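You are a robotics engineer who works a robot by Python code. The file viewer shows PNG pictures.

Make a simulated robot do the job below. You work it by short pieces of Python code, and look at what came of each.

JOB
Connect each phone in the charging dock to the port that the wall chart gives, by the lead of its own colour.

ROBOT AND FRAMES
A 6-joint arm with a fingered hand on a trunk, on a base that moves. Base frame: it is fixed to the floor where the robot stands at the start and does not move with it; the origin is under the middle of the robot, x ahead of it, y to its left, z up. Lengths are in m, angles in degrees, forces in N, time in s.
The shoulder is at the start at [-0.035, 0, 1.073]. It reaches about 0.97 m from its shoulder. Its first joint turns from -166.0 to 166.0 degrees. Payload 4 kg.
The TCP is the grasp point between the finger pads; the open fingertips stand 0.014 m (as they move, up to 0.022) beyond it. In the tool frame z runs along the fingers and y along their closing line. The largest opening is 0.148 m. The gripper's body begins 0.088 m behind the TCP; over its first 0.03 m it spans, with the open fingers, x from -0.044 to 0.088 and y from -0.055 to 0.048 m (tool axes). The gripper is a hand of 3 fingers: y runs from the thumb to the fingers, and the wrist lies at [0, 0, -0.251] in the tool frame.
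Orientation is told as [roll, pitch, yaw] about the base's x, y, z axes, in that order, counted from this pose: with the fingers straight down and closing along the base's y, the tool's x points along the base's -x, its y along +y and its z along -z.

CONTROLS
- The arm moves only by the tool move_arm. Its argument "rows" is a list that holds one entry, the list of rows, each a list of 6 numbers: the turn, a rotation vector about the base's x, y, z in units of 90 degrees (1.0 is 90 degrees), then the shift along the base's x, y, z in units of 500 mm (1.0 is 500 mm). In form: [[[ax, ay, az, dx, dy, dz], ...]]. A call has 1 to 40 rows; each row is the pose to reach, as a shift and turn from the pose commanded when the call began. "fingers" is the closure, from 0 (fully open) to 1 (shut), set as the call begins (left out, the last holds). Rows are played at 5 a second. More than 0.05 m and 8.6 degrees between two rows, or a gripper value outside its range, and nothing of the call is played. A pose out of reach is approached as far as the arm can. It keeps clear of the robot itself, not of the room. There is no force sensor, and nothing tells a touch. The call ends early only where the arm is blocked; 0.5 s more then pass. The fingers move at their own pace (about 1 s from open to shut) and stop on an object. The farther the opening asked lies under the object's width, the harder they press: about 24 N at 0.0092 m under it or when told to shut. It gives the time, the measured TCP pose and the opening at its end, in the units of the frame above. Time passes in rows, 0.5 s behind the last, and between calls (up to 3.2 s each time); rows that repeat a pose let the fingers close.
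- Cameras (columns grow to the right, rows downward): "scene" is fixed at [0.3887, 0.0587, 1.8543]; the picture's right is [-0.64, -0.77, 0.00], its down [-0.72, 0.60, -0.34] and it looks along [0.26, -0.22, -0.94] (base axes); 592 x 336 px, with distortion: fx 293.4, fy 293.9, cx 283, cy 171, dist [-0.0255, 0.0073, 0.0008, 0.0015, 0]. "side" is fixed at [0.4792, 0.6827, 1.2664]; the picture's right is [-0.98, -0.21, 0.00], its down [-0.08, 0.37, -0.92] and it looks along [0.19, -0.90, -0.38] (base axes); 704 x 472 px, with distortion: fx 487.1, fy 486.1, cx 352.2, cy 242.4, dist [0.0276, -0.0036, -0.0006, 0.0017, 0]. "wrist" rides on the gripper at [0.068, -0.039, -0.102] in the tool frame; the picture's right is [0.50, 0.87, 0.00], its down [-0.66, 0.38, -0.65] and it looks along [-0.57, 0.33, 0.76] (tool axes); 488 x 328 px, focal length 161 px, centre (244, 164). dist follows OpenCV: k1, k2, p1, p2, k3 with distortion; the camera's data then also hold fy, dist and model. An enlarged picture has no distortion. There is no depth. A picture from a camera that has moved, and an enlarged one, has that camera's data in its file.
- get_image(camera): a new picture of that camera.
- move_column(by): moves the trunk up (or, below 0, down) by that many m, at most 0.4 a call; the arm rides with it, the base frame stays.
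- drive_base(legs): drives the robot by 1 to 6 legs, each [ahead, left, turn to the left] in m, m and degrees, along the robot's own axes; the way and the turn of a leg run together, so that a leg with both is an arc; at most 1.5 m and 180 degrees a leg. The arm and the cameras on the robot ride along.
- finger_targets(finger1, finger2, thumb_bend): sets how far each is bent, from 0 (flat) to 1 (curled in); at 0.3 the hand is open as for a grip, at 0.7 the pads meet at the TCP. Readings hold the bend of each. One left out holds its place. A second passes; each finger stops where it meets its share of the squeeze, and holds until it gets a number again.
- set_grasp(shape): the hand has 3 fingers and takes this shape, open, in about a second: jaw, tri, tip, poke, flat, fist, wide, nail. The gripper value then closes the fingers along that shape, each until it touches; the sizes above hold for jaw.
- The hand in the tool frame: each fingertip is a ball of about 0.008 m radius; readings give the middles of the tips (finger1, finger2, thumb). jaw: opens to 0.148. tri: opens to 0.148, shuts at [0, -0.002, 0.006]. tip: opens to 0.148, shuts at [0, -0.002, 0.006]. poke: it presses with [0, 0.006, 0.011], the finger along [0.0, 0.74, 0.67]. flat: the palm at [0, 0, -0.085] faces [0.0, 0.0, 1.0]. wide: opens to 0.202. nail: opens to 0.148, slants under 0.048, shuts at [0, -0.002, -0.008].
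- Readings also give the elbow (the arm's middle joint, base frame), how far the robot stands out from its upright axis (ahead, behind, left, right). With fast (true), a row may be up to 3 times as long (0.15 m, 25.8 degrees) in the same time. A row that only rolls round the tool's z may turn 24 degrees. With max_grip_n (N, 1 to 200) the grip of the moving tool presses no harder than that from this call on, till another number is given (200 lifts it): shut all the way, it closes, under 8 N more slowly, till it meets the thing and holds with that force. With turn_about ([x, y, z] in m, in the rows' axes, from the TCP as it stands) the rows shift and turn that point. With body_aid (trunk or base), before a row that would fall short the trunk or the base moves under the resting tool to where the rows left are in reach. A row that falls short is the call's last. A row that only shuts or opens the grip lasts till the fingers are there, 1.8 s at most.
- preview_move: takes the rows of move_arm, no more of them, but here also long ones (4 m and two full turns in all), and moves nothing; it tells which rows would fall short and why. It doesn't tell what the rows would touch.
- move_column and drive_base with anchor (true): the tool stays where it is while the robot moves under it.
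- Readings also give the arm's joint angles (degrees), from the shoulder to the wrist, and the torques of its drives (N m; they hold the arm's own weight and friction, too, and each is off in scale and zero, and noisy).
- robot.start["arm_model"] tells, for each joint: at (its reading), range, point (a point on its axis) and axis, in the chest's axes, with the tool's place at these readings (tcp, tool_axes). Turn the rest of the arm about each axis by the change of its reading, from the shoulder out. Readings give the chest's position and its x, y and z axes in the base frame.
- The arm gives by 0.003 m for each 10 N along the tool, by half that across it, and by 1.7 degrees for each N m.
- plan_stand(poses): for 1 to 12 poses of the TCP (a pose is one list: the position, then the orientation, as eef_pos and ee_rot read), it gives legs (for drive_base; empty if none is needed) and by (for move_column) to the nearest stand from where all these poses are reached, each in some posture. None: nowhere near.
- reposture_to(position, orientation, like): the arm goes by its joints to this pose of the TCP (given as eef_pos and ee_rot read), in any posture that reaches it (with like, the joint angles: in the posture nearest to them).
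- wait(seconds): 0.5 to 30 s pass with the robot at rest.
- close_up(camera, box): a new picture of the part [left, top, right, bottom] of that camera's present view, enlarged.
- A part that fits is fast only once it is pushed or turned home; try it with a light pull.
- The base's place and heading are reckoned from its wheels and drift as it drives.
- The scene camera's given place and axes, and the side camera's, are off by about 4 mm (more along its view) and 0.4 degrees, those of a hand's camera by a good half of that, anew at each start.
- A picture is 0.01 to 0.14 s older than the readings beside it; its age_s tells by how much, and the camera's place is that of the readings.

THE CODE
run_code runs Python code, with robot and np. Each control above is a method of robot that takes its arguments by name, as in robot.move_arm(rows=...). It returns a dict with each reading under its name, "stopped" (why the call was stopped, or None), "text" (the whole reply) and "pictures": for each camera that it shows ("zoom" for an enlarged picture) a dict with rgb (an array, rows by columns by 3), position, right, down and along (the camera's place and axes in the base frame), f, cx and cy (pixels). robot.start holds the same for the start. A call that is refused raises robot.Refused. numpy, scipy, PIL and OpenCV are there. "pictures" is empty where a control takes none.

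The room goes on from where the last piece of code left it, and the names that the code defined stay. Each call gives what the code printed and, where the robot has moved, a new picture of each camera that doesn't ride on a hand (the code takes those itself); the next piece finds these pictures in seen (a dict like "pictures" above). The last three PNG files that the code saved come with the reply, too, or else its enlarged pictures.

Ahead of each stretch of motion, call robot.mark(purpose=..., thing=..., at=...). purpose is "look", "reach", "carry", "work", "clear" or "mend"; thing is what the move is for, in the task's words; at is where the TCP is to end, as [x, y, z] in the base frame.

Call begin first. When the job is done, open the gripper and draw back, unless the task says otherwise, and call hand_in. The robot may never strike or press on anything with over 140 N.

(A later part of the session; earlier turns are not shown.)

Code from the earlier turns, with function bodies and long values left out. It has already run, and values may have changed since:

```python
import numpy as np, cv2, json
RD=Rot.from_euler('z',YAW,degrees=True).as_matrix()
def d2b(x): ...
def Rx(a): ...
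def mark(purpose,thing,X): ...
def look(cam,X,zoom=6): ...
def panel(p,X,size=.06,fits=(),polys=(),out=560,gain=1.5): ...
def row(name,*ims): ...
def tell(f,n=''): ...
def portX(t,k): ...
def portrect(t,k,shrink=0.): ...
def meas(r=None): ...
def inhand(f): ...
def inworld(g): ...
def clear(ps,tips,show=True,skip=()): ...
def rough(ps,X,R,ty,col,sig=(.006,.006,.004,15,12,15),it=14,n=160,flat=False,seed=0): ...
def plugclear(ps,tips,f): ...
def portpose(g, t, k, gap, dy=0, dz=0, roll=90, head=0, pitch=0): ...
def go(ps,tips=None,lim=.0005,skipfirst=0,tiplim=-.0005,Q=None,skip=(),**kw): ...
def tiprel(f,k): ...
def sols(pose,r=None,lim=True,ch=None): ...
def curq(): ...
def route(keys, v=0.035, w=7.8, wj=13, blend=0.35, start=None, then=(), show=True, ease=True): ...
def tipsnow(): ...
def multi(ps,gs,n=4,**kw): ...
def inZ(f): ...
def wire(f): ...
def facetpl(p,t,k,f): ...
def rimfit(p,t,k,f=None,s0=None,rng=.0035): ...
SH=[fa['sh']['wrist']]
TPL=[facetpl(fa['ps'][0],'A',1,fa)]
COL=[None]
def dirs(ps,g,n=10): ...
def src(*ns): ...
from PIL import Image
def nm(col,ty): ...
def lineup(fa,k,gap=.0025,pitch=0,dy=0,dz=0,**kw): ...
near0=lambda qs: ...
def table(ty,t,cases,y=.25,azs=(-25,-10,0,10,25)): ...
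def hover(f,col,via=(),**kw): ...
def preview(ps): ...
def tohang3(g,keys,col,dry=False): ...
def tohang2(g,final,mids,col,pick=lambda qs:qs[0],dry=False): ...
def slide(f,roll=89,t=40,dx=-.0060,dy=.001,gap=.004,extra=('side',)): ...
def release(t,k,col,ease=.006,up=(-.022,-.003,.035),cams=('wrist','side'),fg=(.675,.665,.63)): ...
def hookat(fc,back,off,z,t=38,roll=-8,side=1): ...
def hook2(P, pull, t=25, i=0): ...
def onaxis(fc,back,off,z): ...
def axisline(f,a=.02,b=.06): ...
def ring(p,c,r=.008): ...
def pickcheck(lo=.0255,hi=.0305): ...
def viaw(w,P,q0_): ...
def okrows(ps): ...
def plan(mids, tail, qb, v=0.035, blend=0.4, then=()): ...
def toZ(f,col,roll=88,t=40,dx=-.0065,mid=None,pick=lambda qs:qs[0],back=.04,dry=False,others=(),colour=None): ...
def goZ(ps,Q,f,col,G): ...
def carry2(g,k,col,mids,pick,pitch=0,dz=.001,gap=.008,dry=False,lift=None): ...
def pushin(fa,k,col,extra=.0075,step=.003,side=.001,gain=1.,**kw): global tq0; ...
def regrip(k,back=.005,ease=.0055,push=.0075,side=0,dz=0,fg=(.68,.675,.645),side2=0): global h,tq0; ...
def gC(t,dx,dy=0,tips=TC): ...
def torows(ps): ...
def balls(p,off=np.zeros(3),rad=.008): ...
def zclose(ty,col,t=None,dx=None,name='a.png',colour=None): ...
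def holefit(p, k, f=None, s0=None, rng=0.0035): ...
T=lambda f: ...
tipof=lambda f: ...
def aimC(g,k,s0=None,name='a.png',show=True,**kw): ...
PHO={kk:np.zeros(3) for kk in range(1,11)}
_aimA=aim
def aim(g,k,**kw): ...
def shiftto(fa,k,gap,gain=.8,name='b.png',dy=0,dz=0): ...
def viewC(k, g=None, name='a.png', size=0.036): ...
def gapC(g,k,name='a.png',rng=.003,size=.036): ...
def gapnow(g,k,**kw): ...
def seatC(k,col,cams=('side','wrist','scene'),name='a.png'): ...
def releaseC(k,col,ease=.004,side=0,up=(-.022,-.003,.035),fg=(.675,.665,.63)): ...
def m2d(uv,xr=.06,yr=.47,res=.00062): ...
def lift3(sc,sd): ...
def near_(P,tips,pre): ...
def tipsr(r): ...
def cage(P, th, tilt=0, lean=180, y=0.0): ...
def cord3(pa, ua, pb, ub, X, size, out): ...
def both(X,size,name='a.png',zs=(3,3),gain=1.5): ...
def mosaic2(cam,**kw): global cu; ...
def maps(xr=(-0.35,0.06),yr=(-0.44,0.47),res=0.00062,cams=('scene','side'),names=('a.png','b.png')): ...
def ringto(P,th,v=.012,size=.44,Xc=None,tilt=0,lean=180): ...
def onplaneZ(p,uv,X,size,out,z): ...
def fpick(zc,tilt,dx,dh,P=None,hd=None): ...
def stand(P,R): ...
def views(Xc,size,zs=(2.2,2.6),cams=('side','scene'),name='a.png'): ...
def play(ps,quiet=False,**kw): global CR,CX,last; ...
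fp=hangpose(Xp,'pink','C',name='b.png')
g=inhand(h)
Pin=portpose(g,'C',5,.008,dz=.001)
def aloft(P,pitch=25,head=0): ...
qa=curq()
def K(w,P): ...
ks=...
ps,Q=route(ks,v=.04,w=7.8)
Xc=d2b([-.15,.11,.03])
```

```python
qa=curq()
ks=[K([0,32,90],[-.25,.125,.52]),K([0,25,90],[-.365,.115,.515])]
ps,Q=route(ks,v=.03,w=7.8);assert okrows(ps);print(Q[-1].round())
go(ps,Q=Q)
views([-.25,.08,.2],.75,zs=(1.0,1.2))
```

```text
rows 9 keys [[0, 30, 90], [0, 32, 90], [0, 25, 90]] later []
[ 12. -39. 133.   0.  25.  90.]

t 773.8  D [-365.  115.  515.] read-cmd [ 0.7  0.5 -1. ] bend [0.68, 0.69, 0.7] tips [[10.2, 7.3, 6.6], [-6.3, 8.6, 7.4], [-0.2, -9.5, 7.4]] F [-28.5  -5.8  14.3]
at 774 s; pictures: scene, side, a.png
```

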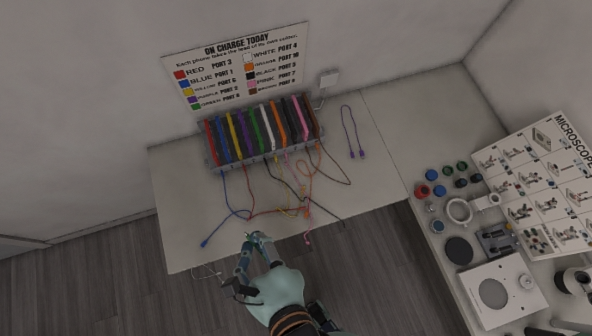

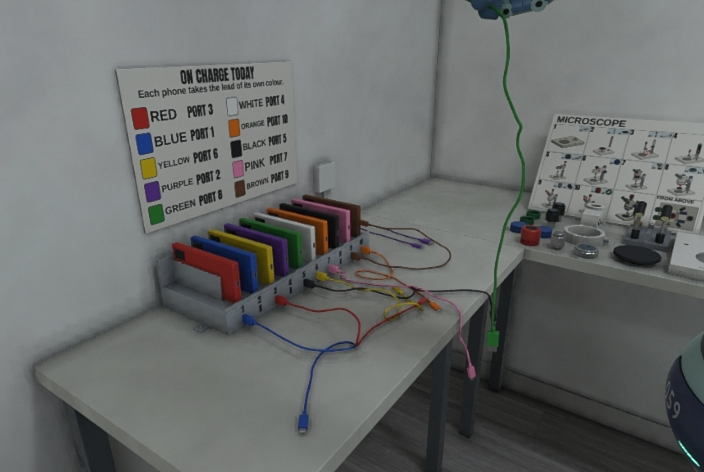

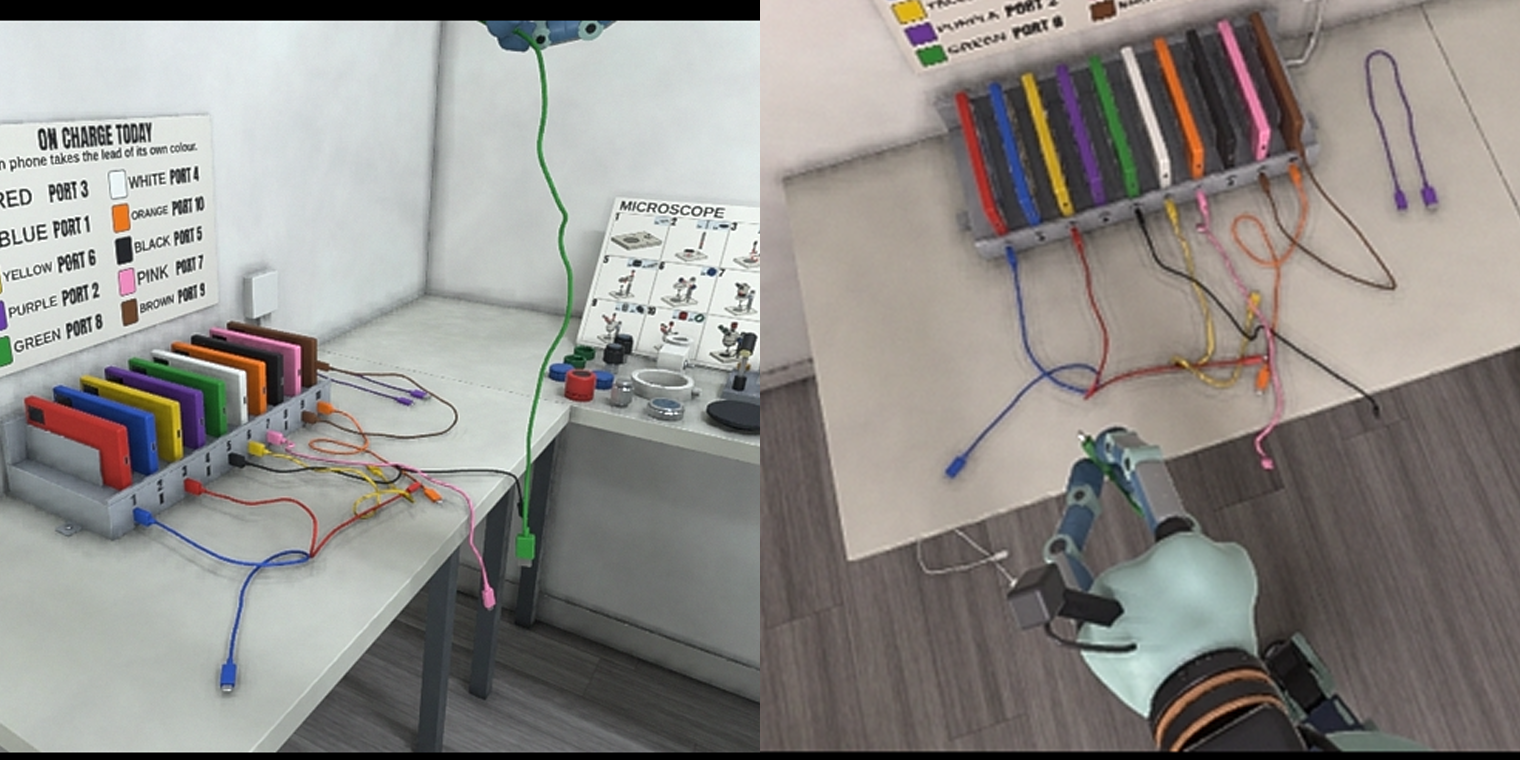

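```python
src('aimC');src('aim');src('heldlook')
w=inworld(g);p=look('wrist',w['X'],4.6);h=multi([p],[w,rough([p],w['X'],w['R'],'C','green',(.002,.002,.002,6,6,8))],n=3,spread=(.0006,4),sig=(.0015,.0015,.0007,.15,.15,.15));print(h['inl']);inZ(h)
row('a.png',panel(p,h['X'],.05,[h],out=560,gain=1.9),panel(p,h['X'],.05,[],wire(h),out=560,gain=1.9))
```

```text
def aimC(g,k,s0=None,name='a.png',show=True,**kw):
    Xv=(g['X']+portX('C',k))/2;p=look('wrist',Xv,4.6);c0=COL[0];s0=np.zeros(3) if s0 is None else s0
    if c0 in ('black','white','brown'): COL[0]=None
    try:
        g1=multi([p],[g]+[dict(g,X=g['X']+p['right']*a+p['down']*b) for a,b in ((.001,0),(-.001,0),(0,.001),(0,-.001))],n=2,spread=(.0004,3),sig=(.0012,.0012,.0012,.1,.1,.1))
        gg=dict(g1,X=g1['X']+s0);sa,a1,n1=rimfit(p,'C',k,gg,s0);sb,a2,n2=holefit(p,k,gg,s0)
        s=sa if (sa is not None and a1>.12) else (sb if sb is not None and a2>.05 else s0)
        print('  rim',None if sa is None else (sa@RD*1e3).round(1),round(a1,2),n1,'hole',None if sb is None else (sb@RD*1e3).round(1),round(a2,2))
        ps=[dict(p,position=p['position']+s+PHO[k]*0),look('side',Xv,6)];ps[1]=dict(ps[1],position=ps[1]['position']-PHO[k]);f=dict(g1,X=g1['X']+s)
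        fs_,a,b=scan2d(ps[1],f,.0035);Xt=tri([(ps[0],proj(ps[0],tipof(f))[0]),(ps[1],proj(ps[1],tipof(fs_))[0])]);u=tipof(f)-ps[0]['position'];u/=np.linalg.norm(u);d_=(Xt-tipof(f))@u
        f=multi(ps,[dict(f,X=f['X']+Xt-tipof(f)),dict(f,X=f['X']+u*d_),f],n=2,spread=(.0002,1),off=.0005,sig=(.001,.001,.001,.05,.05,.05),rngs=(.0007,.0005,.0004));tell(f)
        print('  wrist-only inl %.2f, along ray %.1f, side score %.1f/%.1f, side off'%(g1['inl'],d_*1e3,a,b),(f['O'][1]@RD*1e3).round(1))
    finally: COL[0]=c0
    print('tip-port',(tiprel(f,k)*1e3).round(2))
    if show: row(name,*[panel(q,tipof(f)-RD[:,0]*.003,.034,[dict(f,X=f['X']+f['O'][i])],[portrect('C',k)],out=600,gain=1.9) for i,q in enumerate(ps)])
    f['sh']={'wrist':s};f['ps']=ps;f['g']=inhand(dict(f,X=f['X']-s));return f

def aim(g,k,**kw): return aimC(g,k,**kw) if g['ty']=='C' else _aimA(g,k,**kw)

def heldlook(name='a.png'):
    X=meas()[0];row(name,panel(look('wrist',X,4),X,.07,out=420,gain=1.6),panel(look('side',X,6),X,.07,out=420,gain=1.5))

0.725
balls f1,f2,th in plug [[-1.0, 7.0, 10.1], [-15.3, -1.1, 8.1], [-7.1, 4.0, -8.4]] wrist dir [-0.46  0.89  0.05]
at 776 s; pictures: a.png
```

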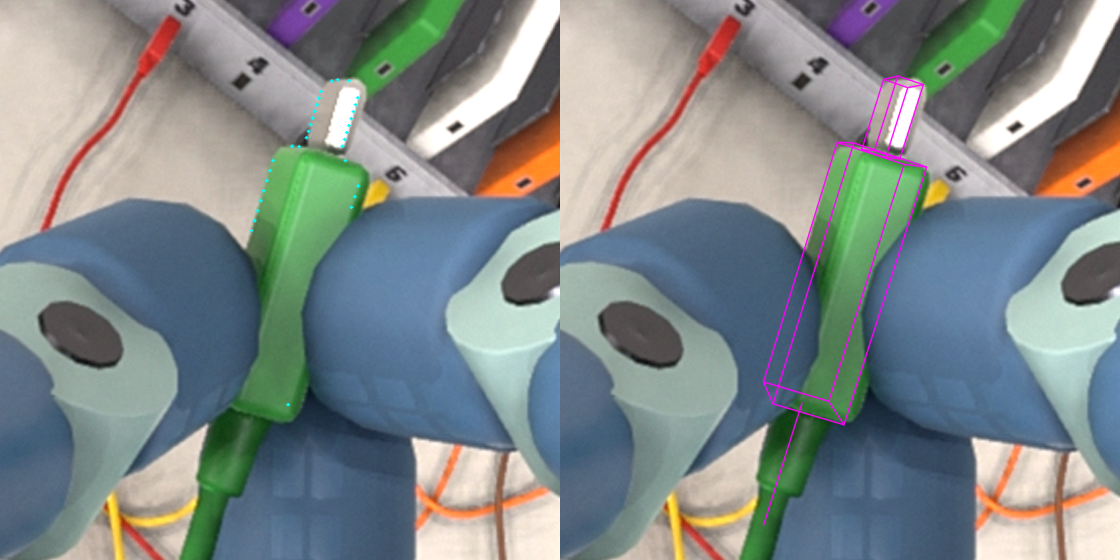

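```python
g=inhand(h);Pin=portpose(g,'C',5,.009,dz=.001,pitch=2);qb=near0(sols(Pin));print(qb.round());qa=curq()
for pt in (-4,0,4): P=portpose(g,'C',5,-.0064,pitch=pt);print(pt,end=' ');clear([P],tipsnow())
ks=[K([2,8,86],[-.35,.11,.31]),K([6,10,84],[-.19,.07,.25]),(Pin[0]+RD@np.array([-.03,.003,.025]),Pin[1]),Pin]
ps,Q=route(ks,v=.035,w=7.8);print(okrows(ps),Q.max(0).round());clear(ps,tipsnow());dirs(ps,g,6)
```

```text
[26. 48. 85. 27. 14. 73.]
-4 dock:27.9 nail2@0 | ph5:5.5 f1L1@0 | ph5:3.8 f1L2@0
0 dock:26.3 nail2@0 | ph5:6.1 f1L1@0 | ph5:4.5 f1L2@0
4 dock:24.6 nail2@0 | ph5:6.9 f1L1@0 | ph5:5.2 f1L2@0
Traceback (most recent call last):
  File "code519", line 4, in <module>
    ps,Q=route(ks,v=.035,w=7.8);print(okrows(ps),Q.max(0).round());clear(ps,tipsnow());dirs(ps,g,6)
         ~~~~~^^^^^^^^^^^^^^^^^
  File "code194", line 43, in route
    if not c: raise RuntimeError(f'key {i} out of reach {[b.round().tolist() for b in sols((list(keys)+list(then))[i],lim=False)]}')
              ^^^^^^^^^^^^^^^^^^^^^^^^^^^^^^^^^^^^^^^^^^^^^^^^^^^^^^^^^^^^^^^^^^^^^^^^^^^^^^^^^^^^^^^^^^^^^^^^^^^^^^^^^^^^^^^^^^^^^^
RuntimeError: key 0 out of reach [[12.0, -17.0, 146.0, 2.0, 8.0, 86.0], [12.0, -17.0, 146.0, -178.0, -8.0, -94.0]]
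at 776 s; pictures: none, as the robot has not moved
```

```python
ks=[K([2,12,86],[-.325,.11,.34]),K([10,12,82],[-.18,.07,.255]),(Pin[0]+RD@np.array([-.03,.003,.025]),Pin[1]),Pin]
ps,Q=route(ks,v=.032,w=7.8);print(Q.max(0).round());assert okrows(ps)
mark('carry',nm('green','C'),Pin[0]);go(ps,Q=Q,lim=-.001,tiplim=-.001);COL[0]='green'
fa=aim(inworld(g),5);inZ(inworld(fa['g']));TPL[0]=facetpl(fa['ps'][0],'C',5,fa)
```

```text
rows 21 keys [[0, 25, 90], [2, 12, 86], [10, 12, 82], [31, 13, 70], [27, 14, 73]] later []
[ 26.  48. 140.  29.  25.  90.]
ph5:17.1 f1L1@20 | ph5:17.6 f1L2@20
t 780.7  D [-33.   19.7  93.9] read-cmd [-1.5  1.5  0.6] bend [0.68, 0.68, 0.7] tips [[10.2, 7.3, 6.6], [-6.3, 8.6, 7.4], [-0.2, -9.5, 7.4]] F [ 1.6 -1.1 -7. ]
  rim [-0.5  1.3 -0.3] 0.23 72 hole [-0.3  1.1 -0.2] 0.12
code345:5: RuntimeWarning: Mean of empty slice.
  sc=np.sqrt(np.clip(np.linalg.norm(v[0]-v[1],axis=2),0,cap)).mean(1);b=Sh[sc.argmax()]/px
numpy/_core/_methods.py:136: RuntimeWarning: invalid value encountered in divide
  ret = um.true_divide(
 pos mm [-21.2  22.6  89.3] head,pitch,roll [-0.2  4.5 93.5] sd [0.09 0.6  0.15 0.64 0.52 1.54] inl 0.57/65
  wrist-only inl 0.82, along ray -4.5, side score nan/nan, side off [-0. -0.  0.]
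tip-port [-9.36  1.51  6.1 ]
balls f1,f2,th in plug [[-1.2, 3.1, 10.2], [-15.8, -4.5, 8.7], [-7.6, -0.8, -8.1]] wrist dir [-0.42  0.91 -0.01]
at 782 s; pictures: scene, side, a.png
```

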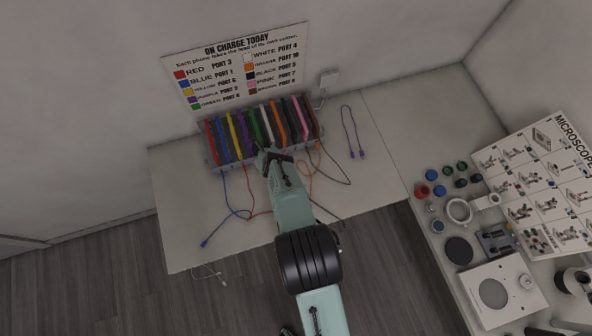

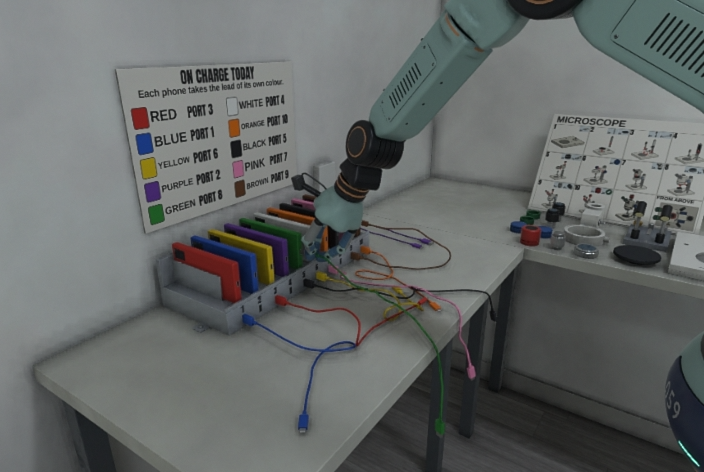

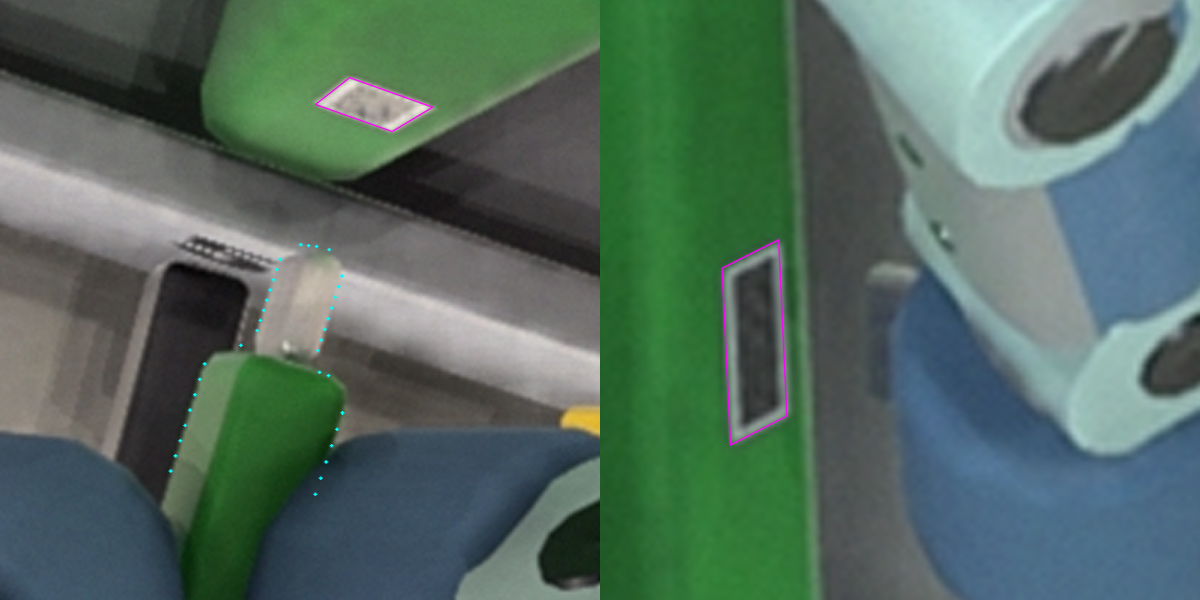

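```python
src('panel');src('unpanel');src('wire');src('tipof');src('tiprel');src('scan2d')
w=inworld(g);Xv=(w['X']+portX('C',5))/2;p=look('wrist',Xv,4.6);s=fa['sh']['wrist']
g1=multi([p],[w],n=4,spread=(.0004,3),sig=(.0012,.0012,.0012,.1,.1,.1));f1=dict(g1,X=g1['X']+s);tell(f1);print(tiprel(f1,5)*1e3);inZ(g1)
q=look('side',Xv,6);u=tipof(f1)-(p['position']+s);u/=np.linalg.norm(u);print(u@RD)
row('a.png',*[panel(q,portX('C',5)-RD[:,0]*.008,.03,[],wire(dict(f1,X=f1['X']+u*d))+[portrect('C',5)],out=500,gain=2.2) for d in (-.002,0,.002)])
```

```text
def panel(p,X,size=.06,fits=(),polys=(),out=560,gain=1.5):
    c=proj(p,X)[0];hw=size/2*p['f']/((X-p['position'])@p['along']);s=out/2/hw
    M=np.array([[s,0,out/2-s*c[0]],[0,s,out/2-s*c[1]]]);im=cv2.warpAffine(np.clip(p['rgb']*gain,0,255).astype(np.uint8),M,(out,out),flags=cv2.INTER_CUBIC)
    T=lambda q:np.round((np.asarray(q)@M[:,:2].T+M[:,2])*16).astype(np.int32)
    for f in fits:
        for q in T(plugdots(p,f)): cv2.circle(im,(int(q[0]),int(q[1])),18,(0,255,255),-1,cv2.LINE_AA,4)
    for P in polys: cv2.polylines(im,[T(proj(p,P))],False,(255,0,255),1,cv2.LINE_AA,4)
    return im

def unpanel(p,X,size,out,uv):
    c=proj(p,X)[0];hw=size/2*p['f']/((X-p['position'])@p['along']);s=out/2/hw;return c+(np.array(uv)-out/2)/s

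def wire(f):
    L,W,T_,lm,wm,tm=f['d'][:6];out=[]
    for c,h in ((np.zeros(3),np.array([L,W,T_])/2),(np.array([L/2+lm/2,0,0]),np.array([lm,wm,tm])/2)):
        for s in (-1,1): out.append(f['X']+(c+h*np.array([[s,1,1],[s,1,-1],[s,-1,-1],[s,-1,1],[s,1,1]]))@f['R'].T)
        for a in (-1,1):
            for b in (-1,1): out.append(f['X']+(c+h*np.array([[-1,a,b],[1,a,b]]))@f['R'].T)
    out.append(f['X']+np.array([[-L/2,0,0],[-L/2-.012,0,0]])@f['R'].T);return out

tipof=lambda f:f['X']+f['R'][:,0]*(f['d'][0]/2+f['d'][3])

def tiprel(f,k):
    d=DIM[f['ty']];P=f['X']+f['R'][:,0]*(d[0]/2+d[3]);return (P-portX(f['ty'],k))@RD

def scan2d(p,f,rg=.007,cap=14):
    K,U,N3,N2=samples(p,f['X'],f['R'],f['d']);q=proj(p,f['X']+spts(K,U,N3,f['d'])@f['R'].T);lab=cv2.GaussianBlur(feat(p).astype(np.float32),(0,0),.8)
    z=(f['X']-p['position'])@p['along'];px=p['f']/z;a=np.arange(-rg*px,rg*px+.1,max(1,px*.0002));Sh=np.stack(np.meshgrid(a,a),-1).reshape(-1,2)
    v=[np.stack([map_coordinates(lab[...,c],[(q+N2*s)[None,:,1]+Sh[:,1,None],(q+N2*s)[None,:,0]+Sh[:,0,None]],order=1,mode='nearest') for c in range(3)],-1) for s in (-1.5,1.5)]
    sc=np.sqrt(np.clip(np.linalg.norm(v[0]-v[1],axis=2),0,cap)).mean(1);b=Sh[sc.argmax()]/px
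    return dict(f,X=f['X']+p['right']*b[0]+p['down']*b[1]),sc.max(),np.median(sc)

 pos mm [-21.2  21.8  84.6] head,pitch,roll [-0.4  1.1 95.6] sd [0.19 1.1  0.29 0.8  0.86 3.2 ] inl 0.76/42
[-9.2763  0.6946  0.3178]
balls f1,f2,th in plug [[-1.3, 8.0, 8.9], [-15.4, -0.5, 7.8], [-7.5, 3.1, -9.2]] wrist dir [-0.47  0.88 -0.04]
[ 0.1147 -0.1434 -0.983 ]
at 782 s; pictures: a.png
```

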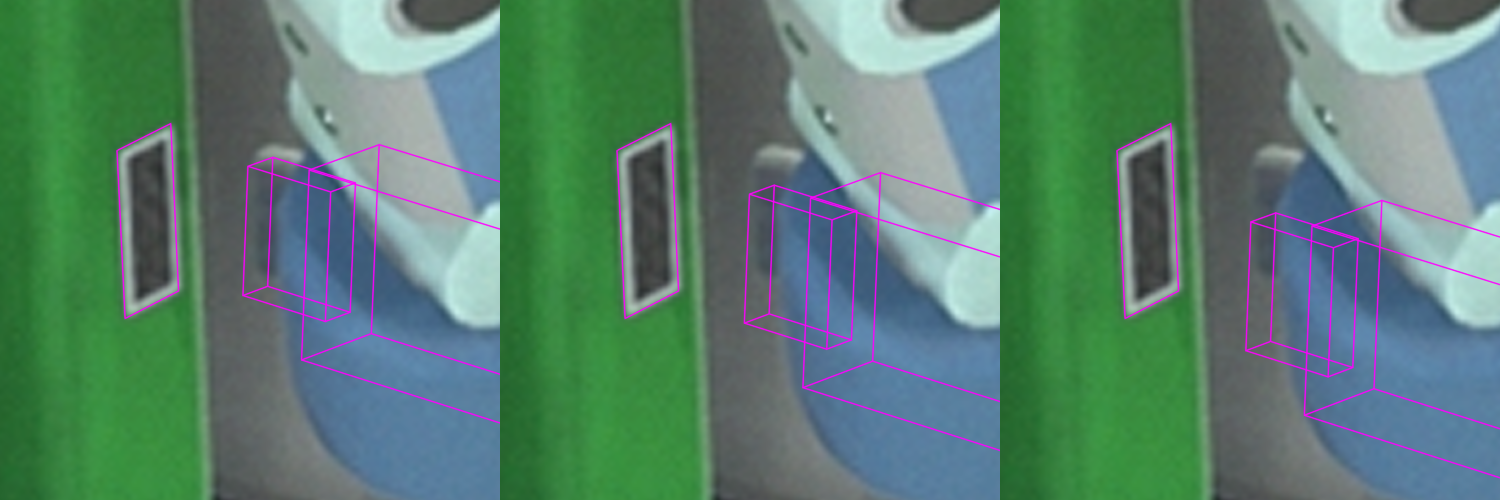

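```python
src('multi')
def aimS(g,k,s0,d=0.,name='a.png',sg=.0005):
    # wrist camera fixes the plug across its view; the height along its ray is kept (plus d) and is checked on the side picture
    Xv=(g['X']+portX('C',k))/2;p=look('wrist',Xv,4.6);c0=COL[0];u=tipof(g)-p['position'];u/=np.linalg.norm(u);g=dict(g,X=g['X']+u*d)
    if c0 in ('black','white','brown'): COL[0]=None
    try:
        g1=multi([p],[g]+[dict(g,X=g['X']+p['right']*a+p['down']*b) for a,b in ((.0006,0),(-.0006,0),(0,.0006),(0,-.0006))],n=2,spread=(.0003,2),sig=(sg,sg,sg,.05,.05,.05))
        g1=dict(g1,X=g1['X']+u*((tipof(g)-tipof(g1))@u))
        gg=dict(g1,X=g1['X']+s0);sa,a1,n1=rimfit(p,'C',k,gg,s0);sb,a2,n2=holefit(p,k,gg,s0)
        s=sa if (sa is not None and a1>.12) else (sb if sb is not None and a2>.05 else s0)
        print('  rim',None if sa is None else (sa@RD*1e3).round(1),round(a1,2),n1,'hole',None if sb is None else (sb@RD*1e3).round(1),round(a2,2),'inl %.2f'%g1['inl'])
    finally: COL[0]=c0
    ps=[dict(p,position=p['position']+s),look('side',Xv,6)];ps[1]=dict(ps[1],position=ps[1]['position']-PHO[k]);f=dict(g1,X=g1['X']+s);tell(f);print('tip-port',(tiprel(f,k)*1e3).round(2))
    Xc=tipof(f)-RD[:,0]*.001;w_=wire(f);tipw=w_[6:12]
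    row(name,panel(ps[0],Xc-RD[:,0]*.003,.034,[f],[portrect('C',k)],out=560,gain=1.9),panel(ps[1],Xc,.026,[],tipw+[portrect('C',k)],out=560,gain=2.2),panel(ps[1],Xc,.026,[],[],out=560,gain=2.2))
    f['sh']={'wrist':s};f['ps']=ps;f['g']=inhand(dict(f,X=f['X']-s));inZ(dict(f,X=f['X']-s));return f
fa=aimS(g1,5,s,-.003)
```

```text
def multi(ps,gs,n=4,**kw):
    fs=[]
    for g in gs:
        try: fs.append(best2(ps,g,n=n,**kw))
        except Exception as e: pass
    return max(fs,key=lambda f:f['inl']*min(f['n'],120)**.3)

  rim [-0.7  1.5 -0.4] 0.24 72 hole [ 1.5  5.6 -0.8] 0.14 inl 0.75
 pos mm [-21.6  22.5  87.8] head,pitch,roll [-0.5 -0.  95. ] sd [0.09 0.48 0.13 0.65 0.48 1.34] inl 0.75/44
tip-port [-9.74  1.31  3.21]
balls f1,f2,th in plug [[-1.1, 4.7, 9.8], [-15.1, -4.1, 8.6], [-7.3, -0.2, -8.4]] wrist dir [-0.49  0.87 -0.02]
at 782 s; pictures: a.png
```

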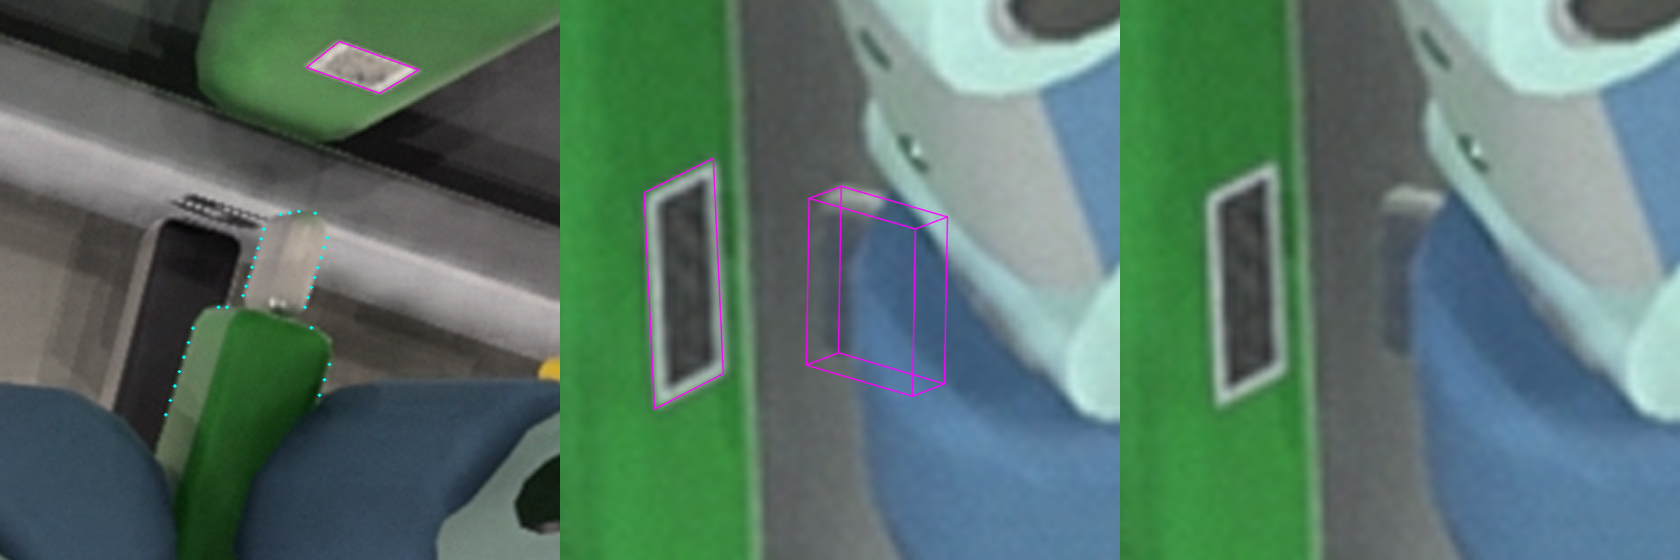

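```python
def aim(g,k,s0=None,**kw):
    if g['ty']=='C': return aimS(g,k,np.zeros(3) if s0 is None else s0,**kw) if MODE[0] else aimC(g,k,s0=s0,**kw)
    return _aimA(g,k,s0=s0,**kw) if s0 is not None else _aimA(g,k,**kw)
MODE=[1]
fa=dict(fa,R=fa['R']@Rx(0));fa=lineup(fa,5,gap=.003)
```

```text
dock:28.0 nail3@2 | ph5:11.3 f1L1@2 | ph5:11.8 f1L2@2
  rim [-0.4  0.4 -0.1] 0.22 72 hole [2.4 0.4 0.3] 0.25 inl 0.82
 pos mm [-14.5  20.   84.7] head,pitch,roll [-0.6  0.7 89.4] sd [0.09 0.48 0.12 0.65 0.38 1.45] inl 0.82/45
tip-port [-2.64 -1.18  0.32]
balls f1,f2,th in plug [[-1.0, 4.8, 9.9], [-15.2, -3.8, 8.8], [-7.5, 0.2, -8.2]] wrist dir [-0.48  0.88 -0.01]
at 783 s; pictures: scene, side, a.png
```

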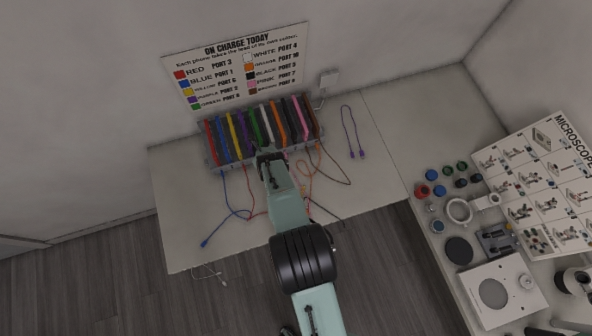

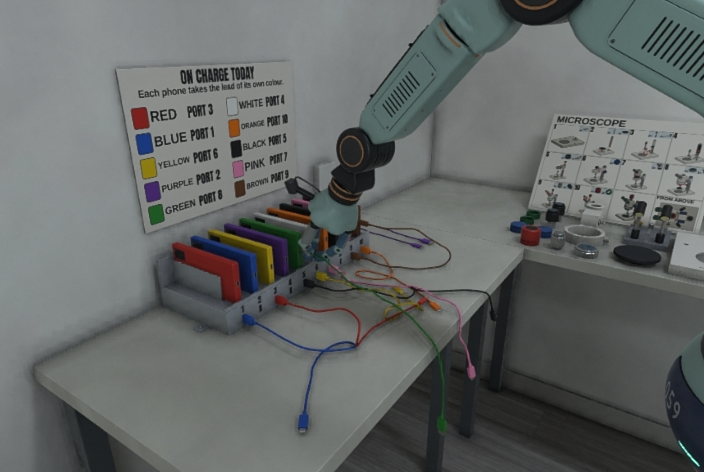

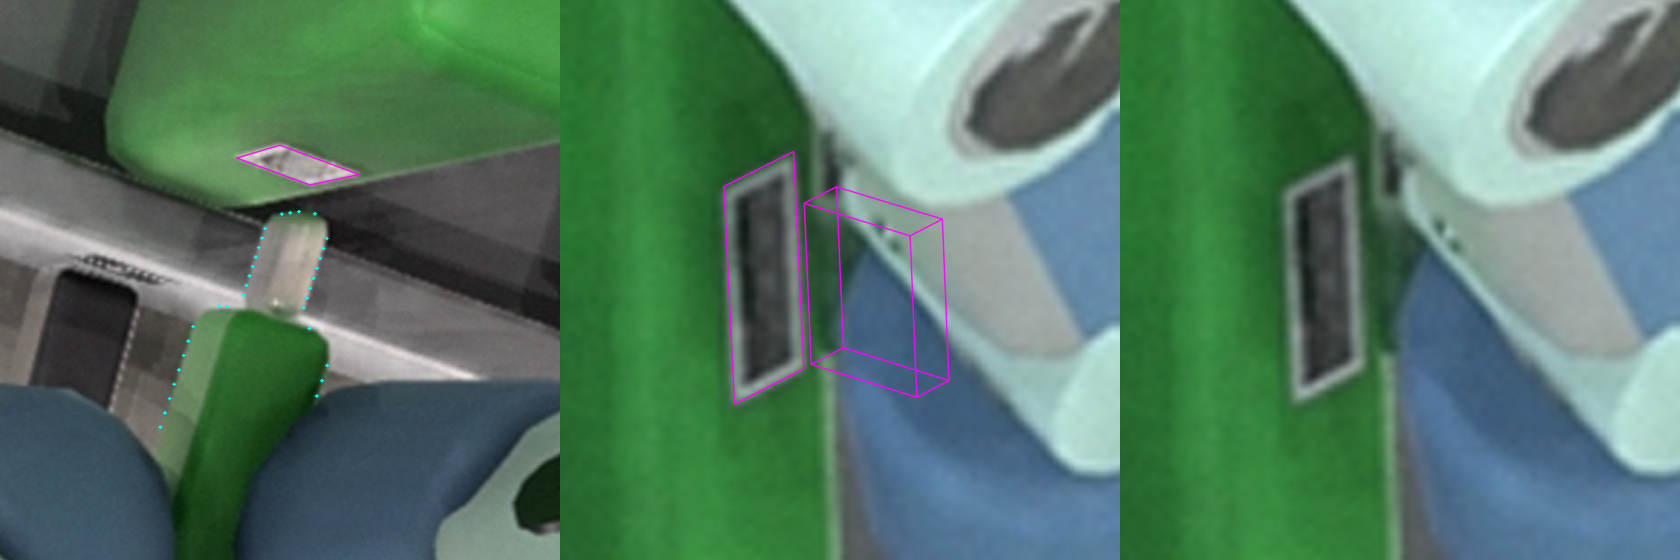

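```python
fa=shiftto(fa,5,.0018,gain=.8,name='a.png');TPL[0]=facetpl(fa['ps'][0],'C',5,fa)
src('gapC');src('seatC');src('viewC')
```

```text
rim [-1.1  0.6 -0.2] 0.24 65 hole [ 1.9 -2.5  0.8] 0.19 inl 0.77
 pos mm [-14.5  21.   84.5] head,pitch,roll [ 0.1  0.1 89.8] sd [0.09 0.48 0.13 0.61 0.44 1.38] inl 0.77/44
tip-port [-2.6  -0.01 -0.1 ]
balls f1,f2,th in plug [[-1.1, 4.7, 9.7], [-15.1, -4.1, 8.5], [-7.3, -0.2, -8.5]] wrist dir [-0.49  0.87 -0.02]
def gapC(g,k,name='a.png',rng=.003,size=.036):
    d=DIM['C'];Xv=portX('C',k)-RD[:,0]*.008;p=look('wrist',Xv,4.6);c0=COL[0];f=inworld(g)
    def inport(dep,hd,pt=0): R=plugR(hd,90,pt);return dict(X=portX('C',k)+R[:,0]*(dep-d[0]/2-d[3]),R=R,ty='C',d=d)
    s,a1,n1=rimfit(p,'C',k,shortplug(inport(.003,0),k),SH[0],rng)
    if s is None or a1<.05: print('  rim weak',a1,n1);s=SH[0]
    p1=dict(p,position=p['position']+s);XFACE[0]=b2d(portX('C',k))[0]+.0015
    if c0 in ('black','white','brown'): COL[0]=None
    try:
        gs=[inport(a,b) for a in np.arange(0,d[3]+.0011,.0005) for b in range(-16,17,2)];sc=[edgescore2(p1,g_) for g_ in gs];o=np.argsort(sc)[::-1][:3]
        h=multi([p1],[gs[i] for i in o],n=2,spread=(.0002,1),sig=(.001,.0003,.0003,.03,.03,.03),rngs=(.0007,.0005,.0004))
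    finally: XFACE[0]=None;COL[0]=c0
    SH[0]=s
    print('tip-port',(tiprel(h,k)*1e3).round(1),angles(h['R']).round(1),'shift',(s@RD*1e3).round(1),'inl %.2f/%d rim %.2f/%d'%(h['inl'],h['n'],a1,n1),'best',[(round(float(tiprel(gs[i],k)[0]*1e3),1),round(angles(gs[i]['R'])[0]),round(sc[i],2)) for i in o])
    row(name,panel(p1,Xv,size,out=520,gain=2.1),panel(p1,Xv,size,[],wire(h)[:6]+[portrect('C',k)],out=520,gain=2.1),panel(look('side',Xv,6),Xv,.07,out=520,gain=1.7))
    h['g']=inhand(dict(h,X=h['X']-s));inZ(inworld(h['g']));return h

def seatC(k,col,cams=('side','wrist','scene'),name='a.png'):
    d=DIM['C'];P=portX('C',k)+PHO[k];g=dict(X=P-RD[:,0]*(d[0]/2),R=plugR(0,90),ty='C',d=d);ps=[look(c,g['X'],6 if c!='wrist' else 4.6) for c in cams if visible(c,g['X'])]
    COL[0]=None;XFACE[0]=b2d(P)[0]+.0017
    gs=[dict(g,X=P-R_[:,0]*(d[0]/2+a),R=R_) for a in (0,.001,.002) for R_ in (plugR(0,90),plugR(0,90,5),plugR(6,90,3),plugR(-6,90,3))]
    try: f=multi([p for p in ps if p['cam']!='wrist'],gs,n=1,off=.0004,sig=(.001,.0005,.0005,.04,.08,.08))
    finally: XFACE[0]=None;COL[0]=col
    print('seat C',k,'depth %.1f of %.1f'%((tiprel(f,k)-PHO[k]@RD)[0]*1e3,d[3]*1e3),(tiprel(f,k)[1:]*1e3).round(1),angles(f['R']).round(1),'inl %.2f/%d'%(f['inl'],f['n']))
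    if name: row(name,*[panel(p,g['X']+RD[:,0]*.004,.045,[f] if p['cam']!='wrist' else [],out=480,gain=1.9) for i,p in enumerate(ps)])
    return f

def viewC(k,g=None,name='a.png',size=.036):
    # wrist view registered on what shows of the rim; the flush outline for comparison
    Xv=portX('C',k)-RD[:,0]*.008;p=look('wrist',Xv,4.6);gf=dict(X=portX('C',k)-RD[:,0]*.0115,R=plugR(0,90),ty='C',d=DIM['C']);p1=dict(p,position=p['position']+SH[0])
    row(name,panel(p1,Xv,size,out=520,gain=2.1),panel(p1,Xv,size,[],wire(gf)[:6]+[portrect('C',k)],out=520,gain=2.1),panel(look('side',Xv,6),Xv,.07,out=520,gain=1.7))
at 783 s; pictures: scene, side, a.png
```

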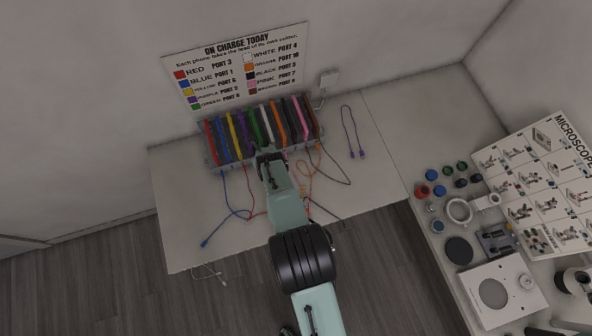

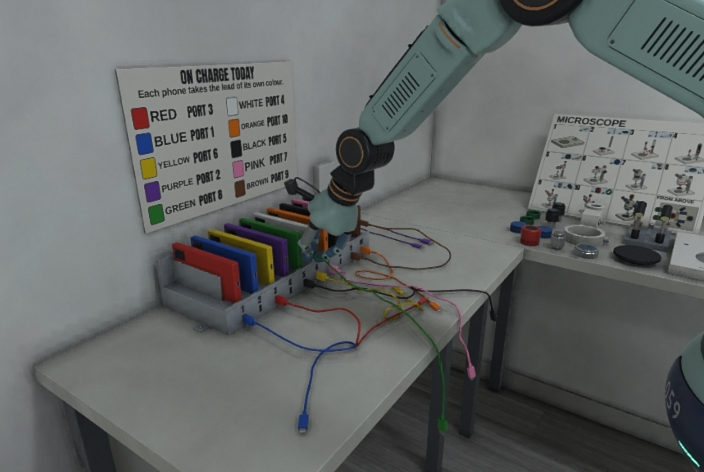

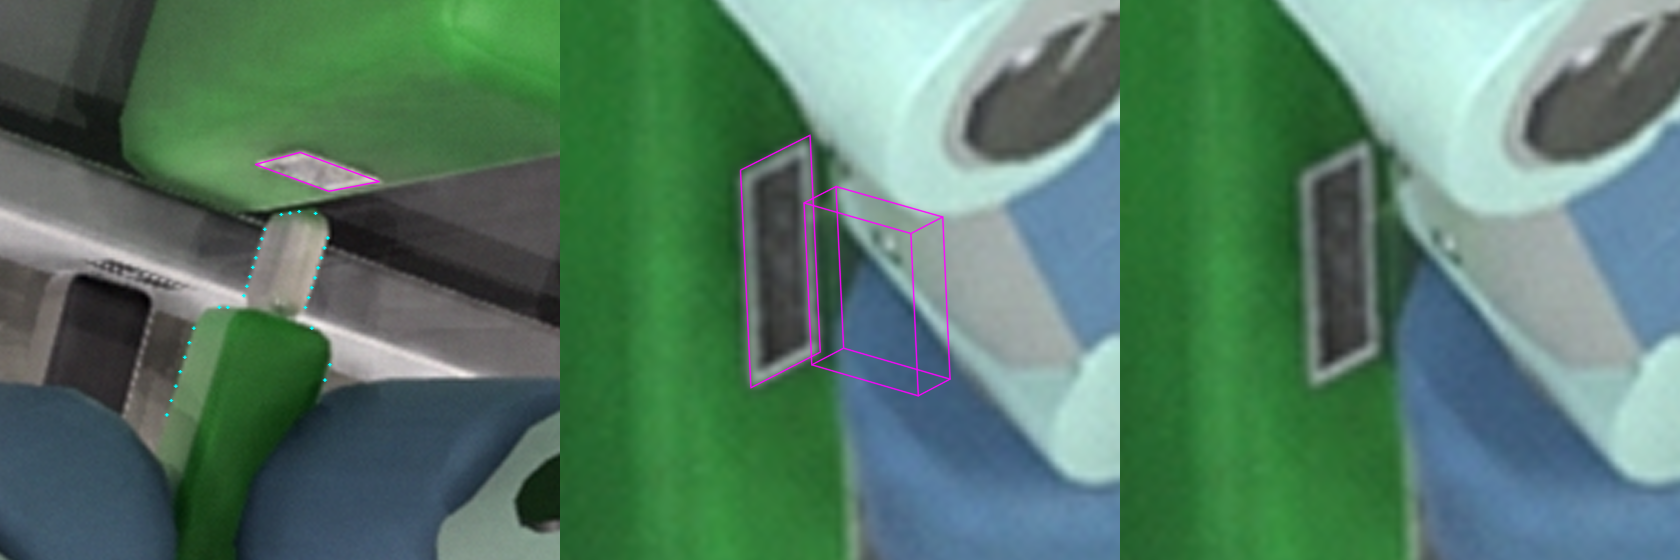

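```python
h=pushin(fa,5,'green',extra=.0075,side=.0035,gain=.65,step=.0025)
```

```text
t 784.9  D [-8.9 16.1 90.6] read-cmd [-5.7  2.  -0.7] bend [0.71, 0.68, 0.69] tips [[3.8, 3.8, 4.8], [-11.2, 3.2, 7.7], [0.3, -12.5, 8.6]] F [-11.4   2.6  -1.2]
  rim weak 0 4
tip-port [ 3.7 -0.6  0.2] [-7.   0.3 91.3] shift [-6.4  0.6 -0.2] inl 0.37/35 rim 0.00/4 best [(5.9, 10, 2.06), (3.9, 10, 2.05), (4.0, -6, 2.05)]
balls f1,f2,th in plug [[-0.8, 3.4, 10.4], [-12.6, -6.3, 9.3], [-1.7, -1.2, -6.1]] wrist dir [-0.48  0.88  0.01]
balls f1,f2,th in plug [[-0.8, 3.4, 10.4], [-12.6, -6.3, 9.3], [-1.7, -1.2, -6.1]] wrist dir [-0.48  0.88  0.01]
at 785 s; pictures: scene, side, a.png
```

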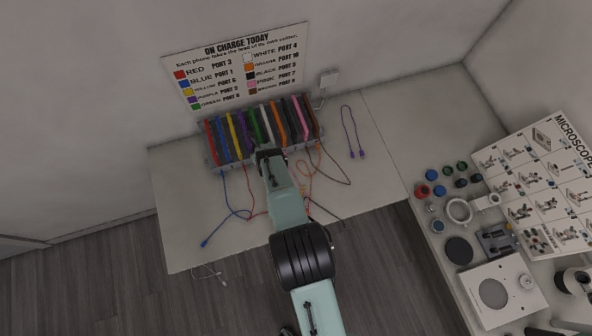

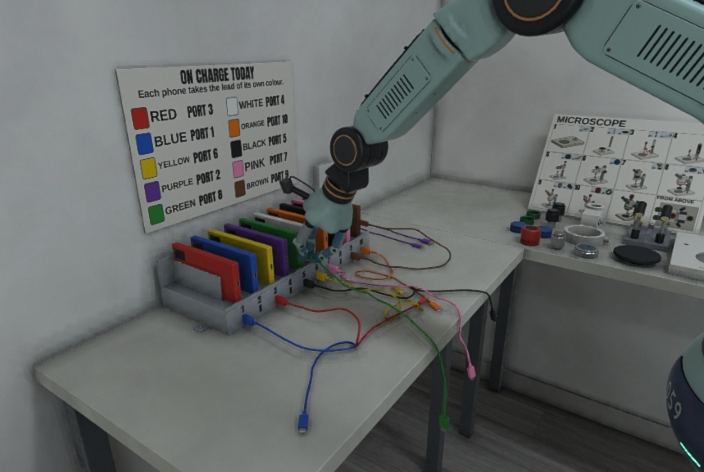

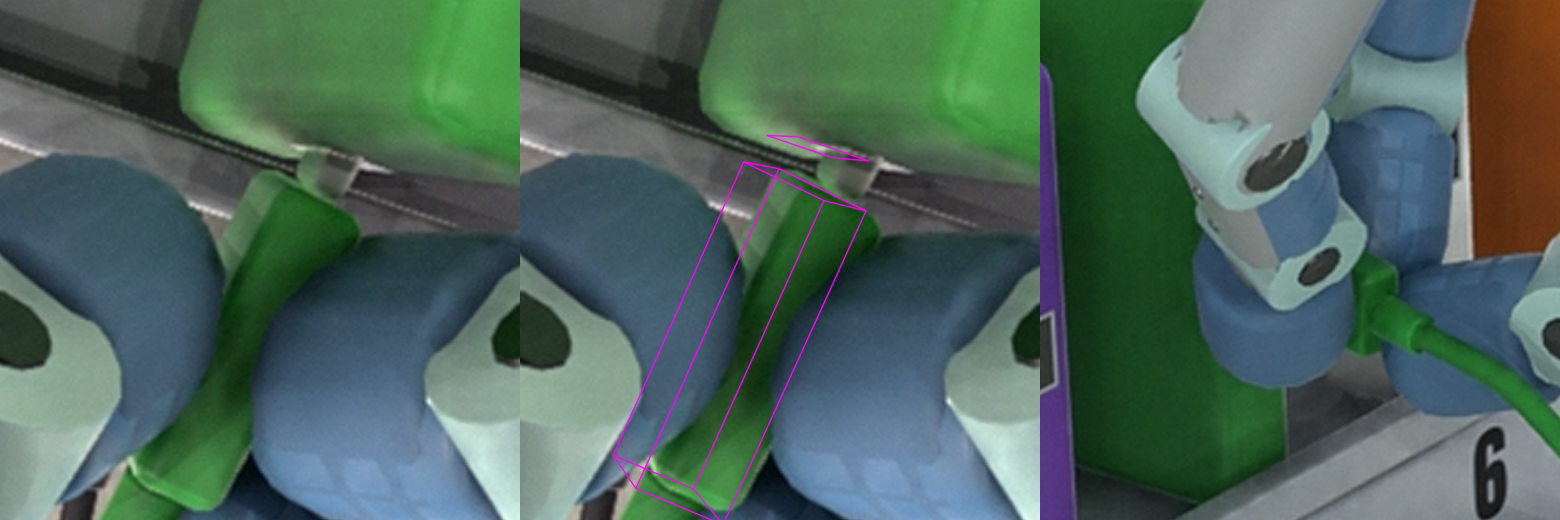

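```python
X0,R0c=meas();SH[0]=RD@np.array([-.0055,.002,-.0002])
play([(X0+RD@np.array([0,-.0015,0]),R0c),(X0+RD@np.array([.0003,-.003,0]),R0c)]);viewC(5)
```

```text
t 785.5  D [-8.6 13.1 90.6] read-cmd [-3.8  3.8  0. ] bend [0.71, 0.68, 0.69] tips [[3.3, 4.2, 5.4], [-10.8, 3.4, 5.9], [0.3, -12.5, 8.6]] F [-9.4  4.5 -0.1]
at 785 s; pictures: scene, side, a.png
```

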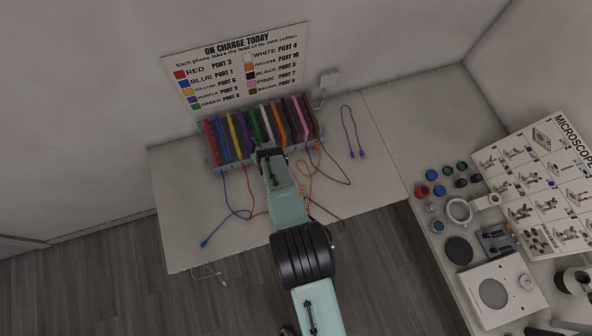

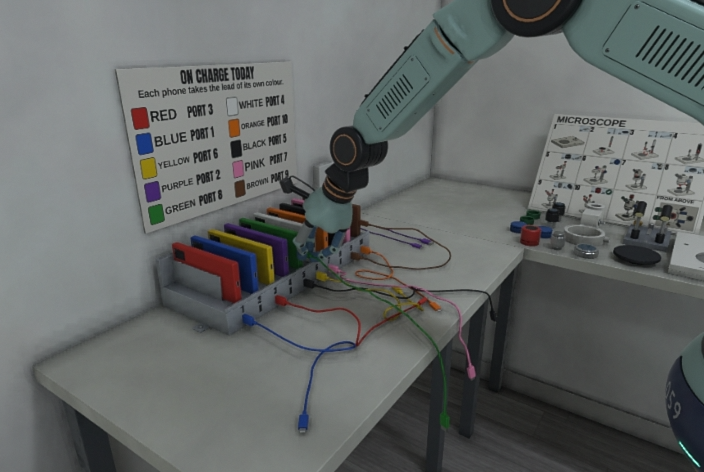

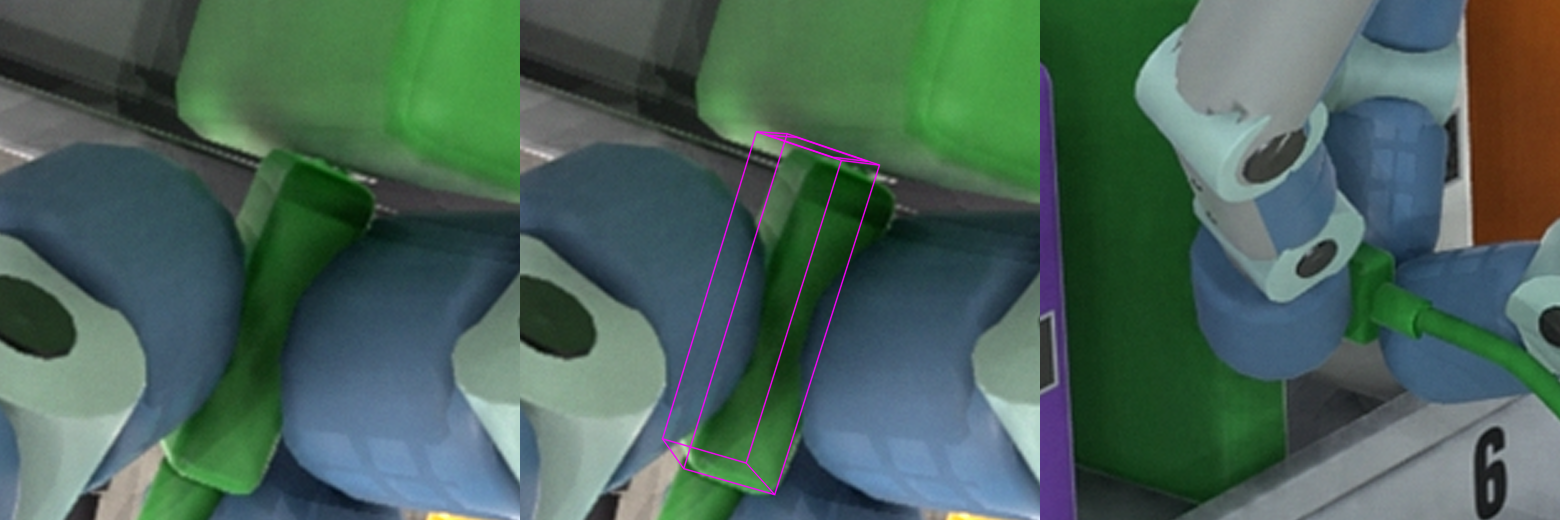

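```python
Image.open('a.png').save('b.png')
X0,R0c=meas();SH[0]=RD@np.array([-.0055,.0045,-.0002])
play([(X0+RD@np.array([.0015,-.0015,0]),R0c)]);viewC(5)
```

```text
t 786.1  D [-7.1 11.6 90.6] read-cmd [-5.6  4.9 -0.3] bend [0.66, 0.7, 0.7] tips [[13.5, 6.7, 5.5], [-2.1, 12.5, 5.8], [0.2, -7.5, 5.8]] F [-10.3   8.5  -2.3]
at 786 s; pictures: scene, side, b.png, a.png
```

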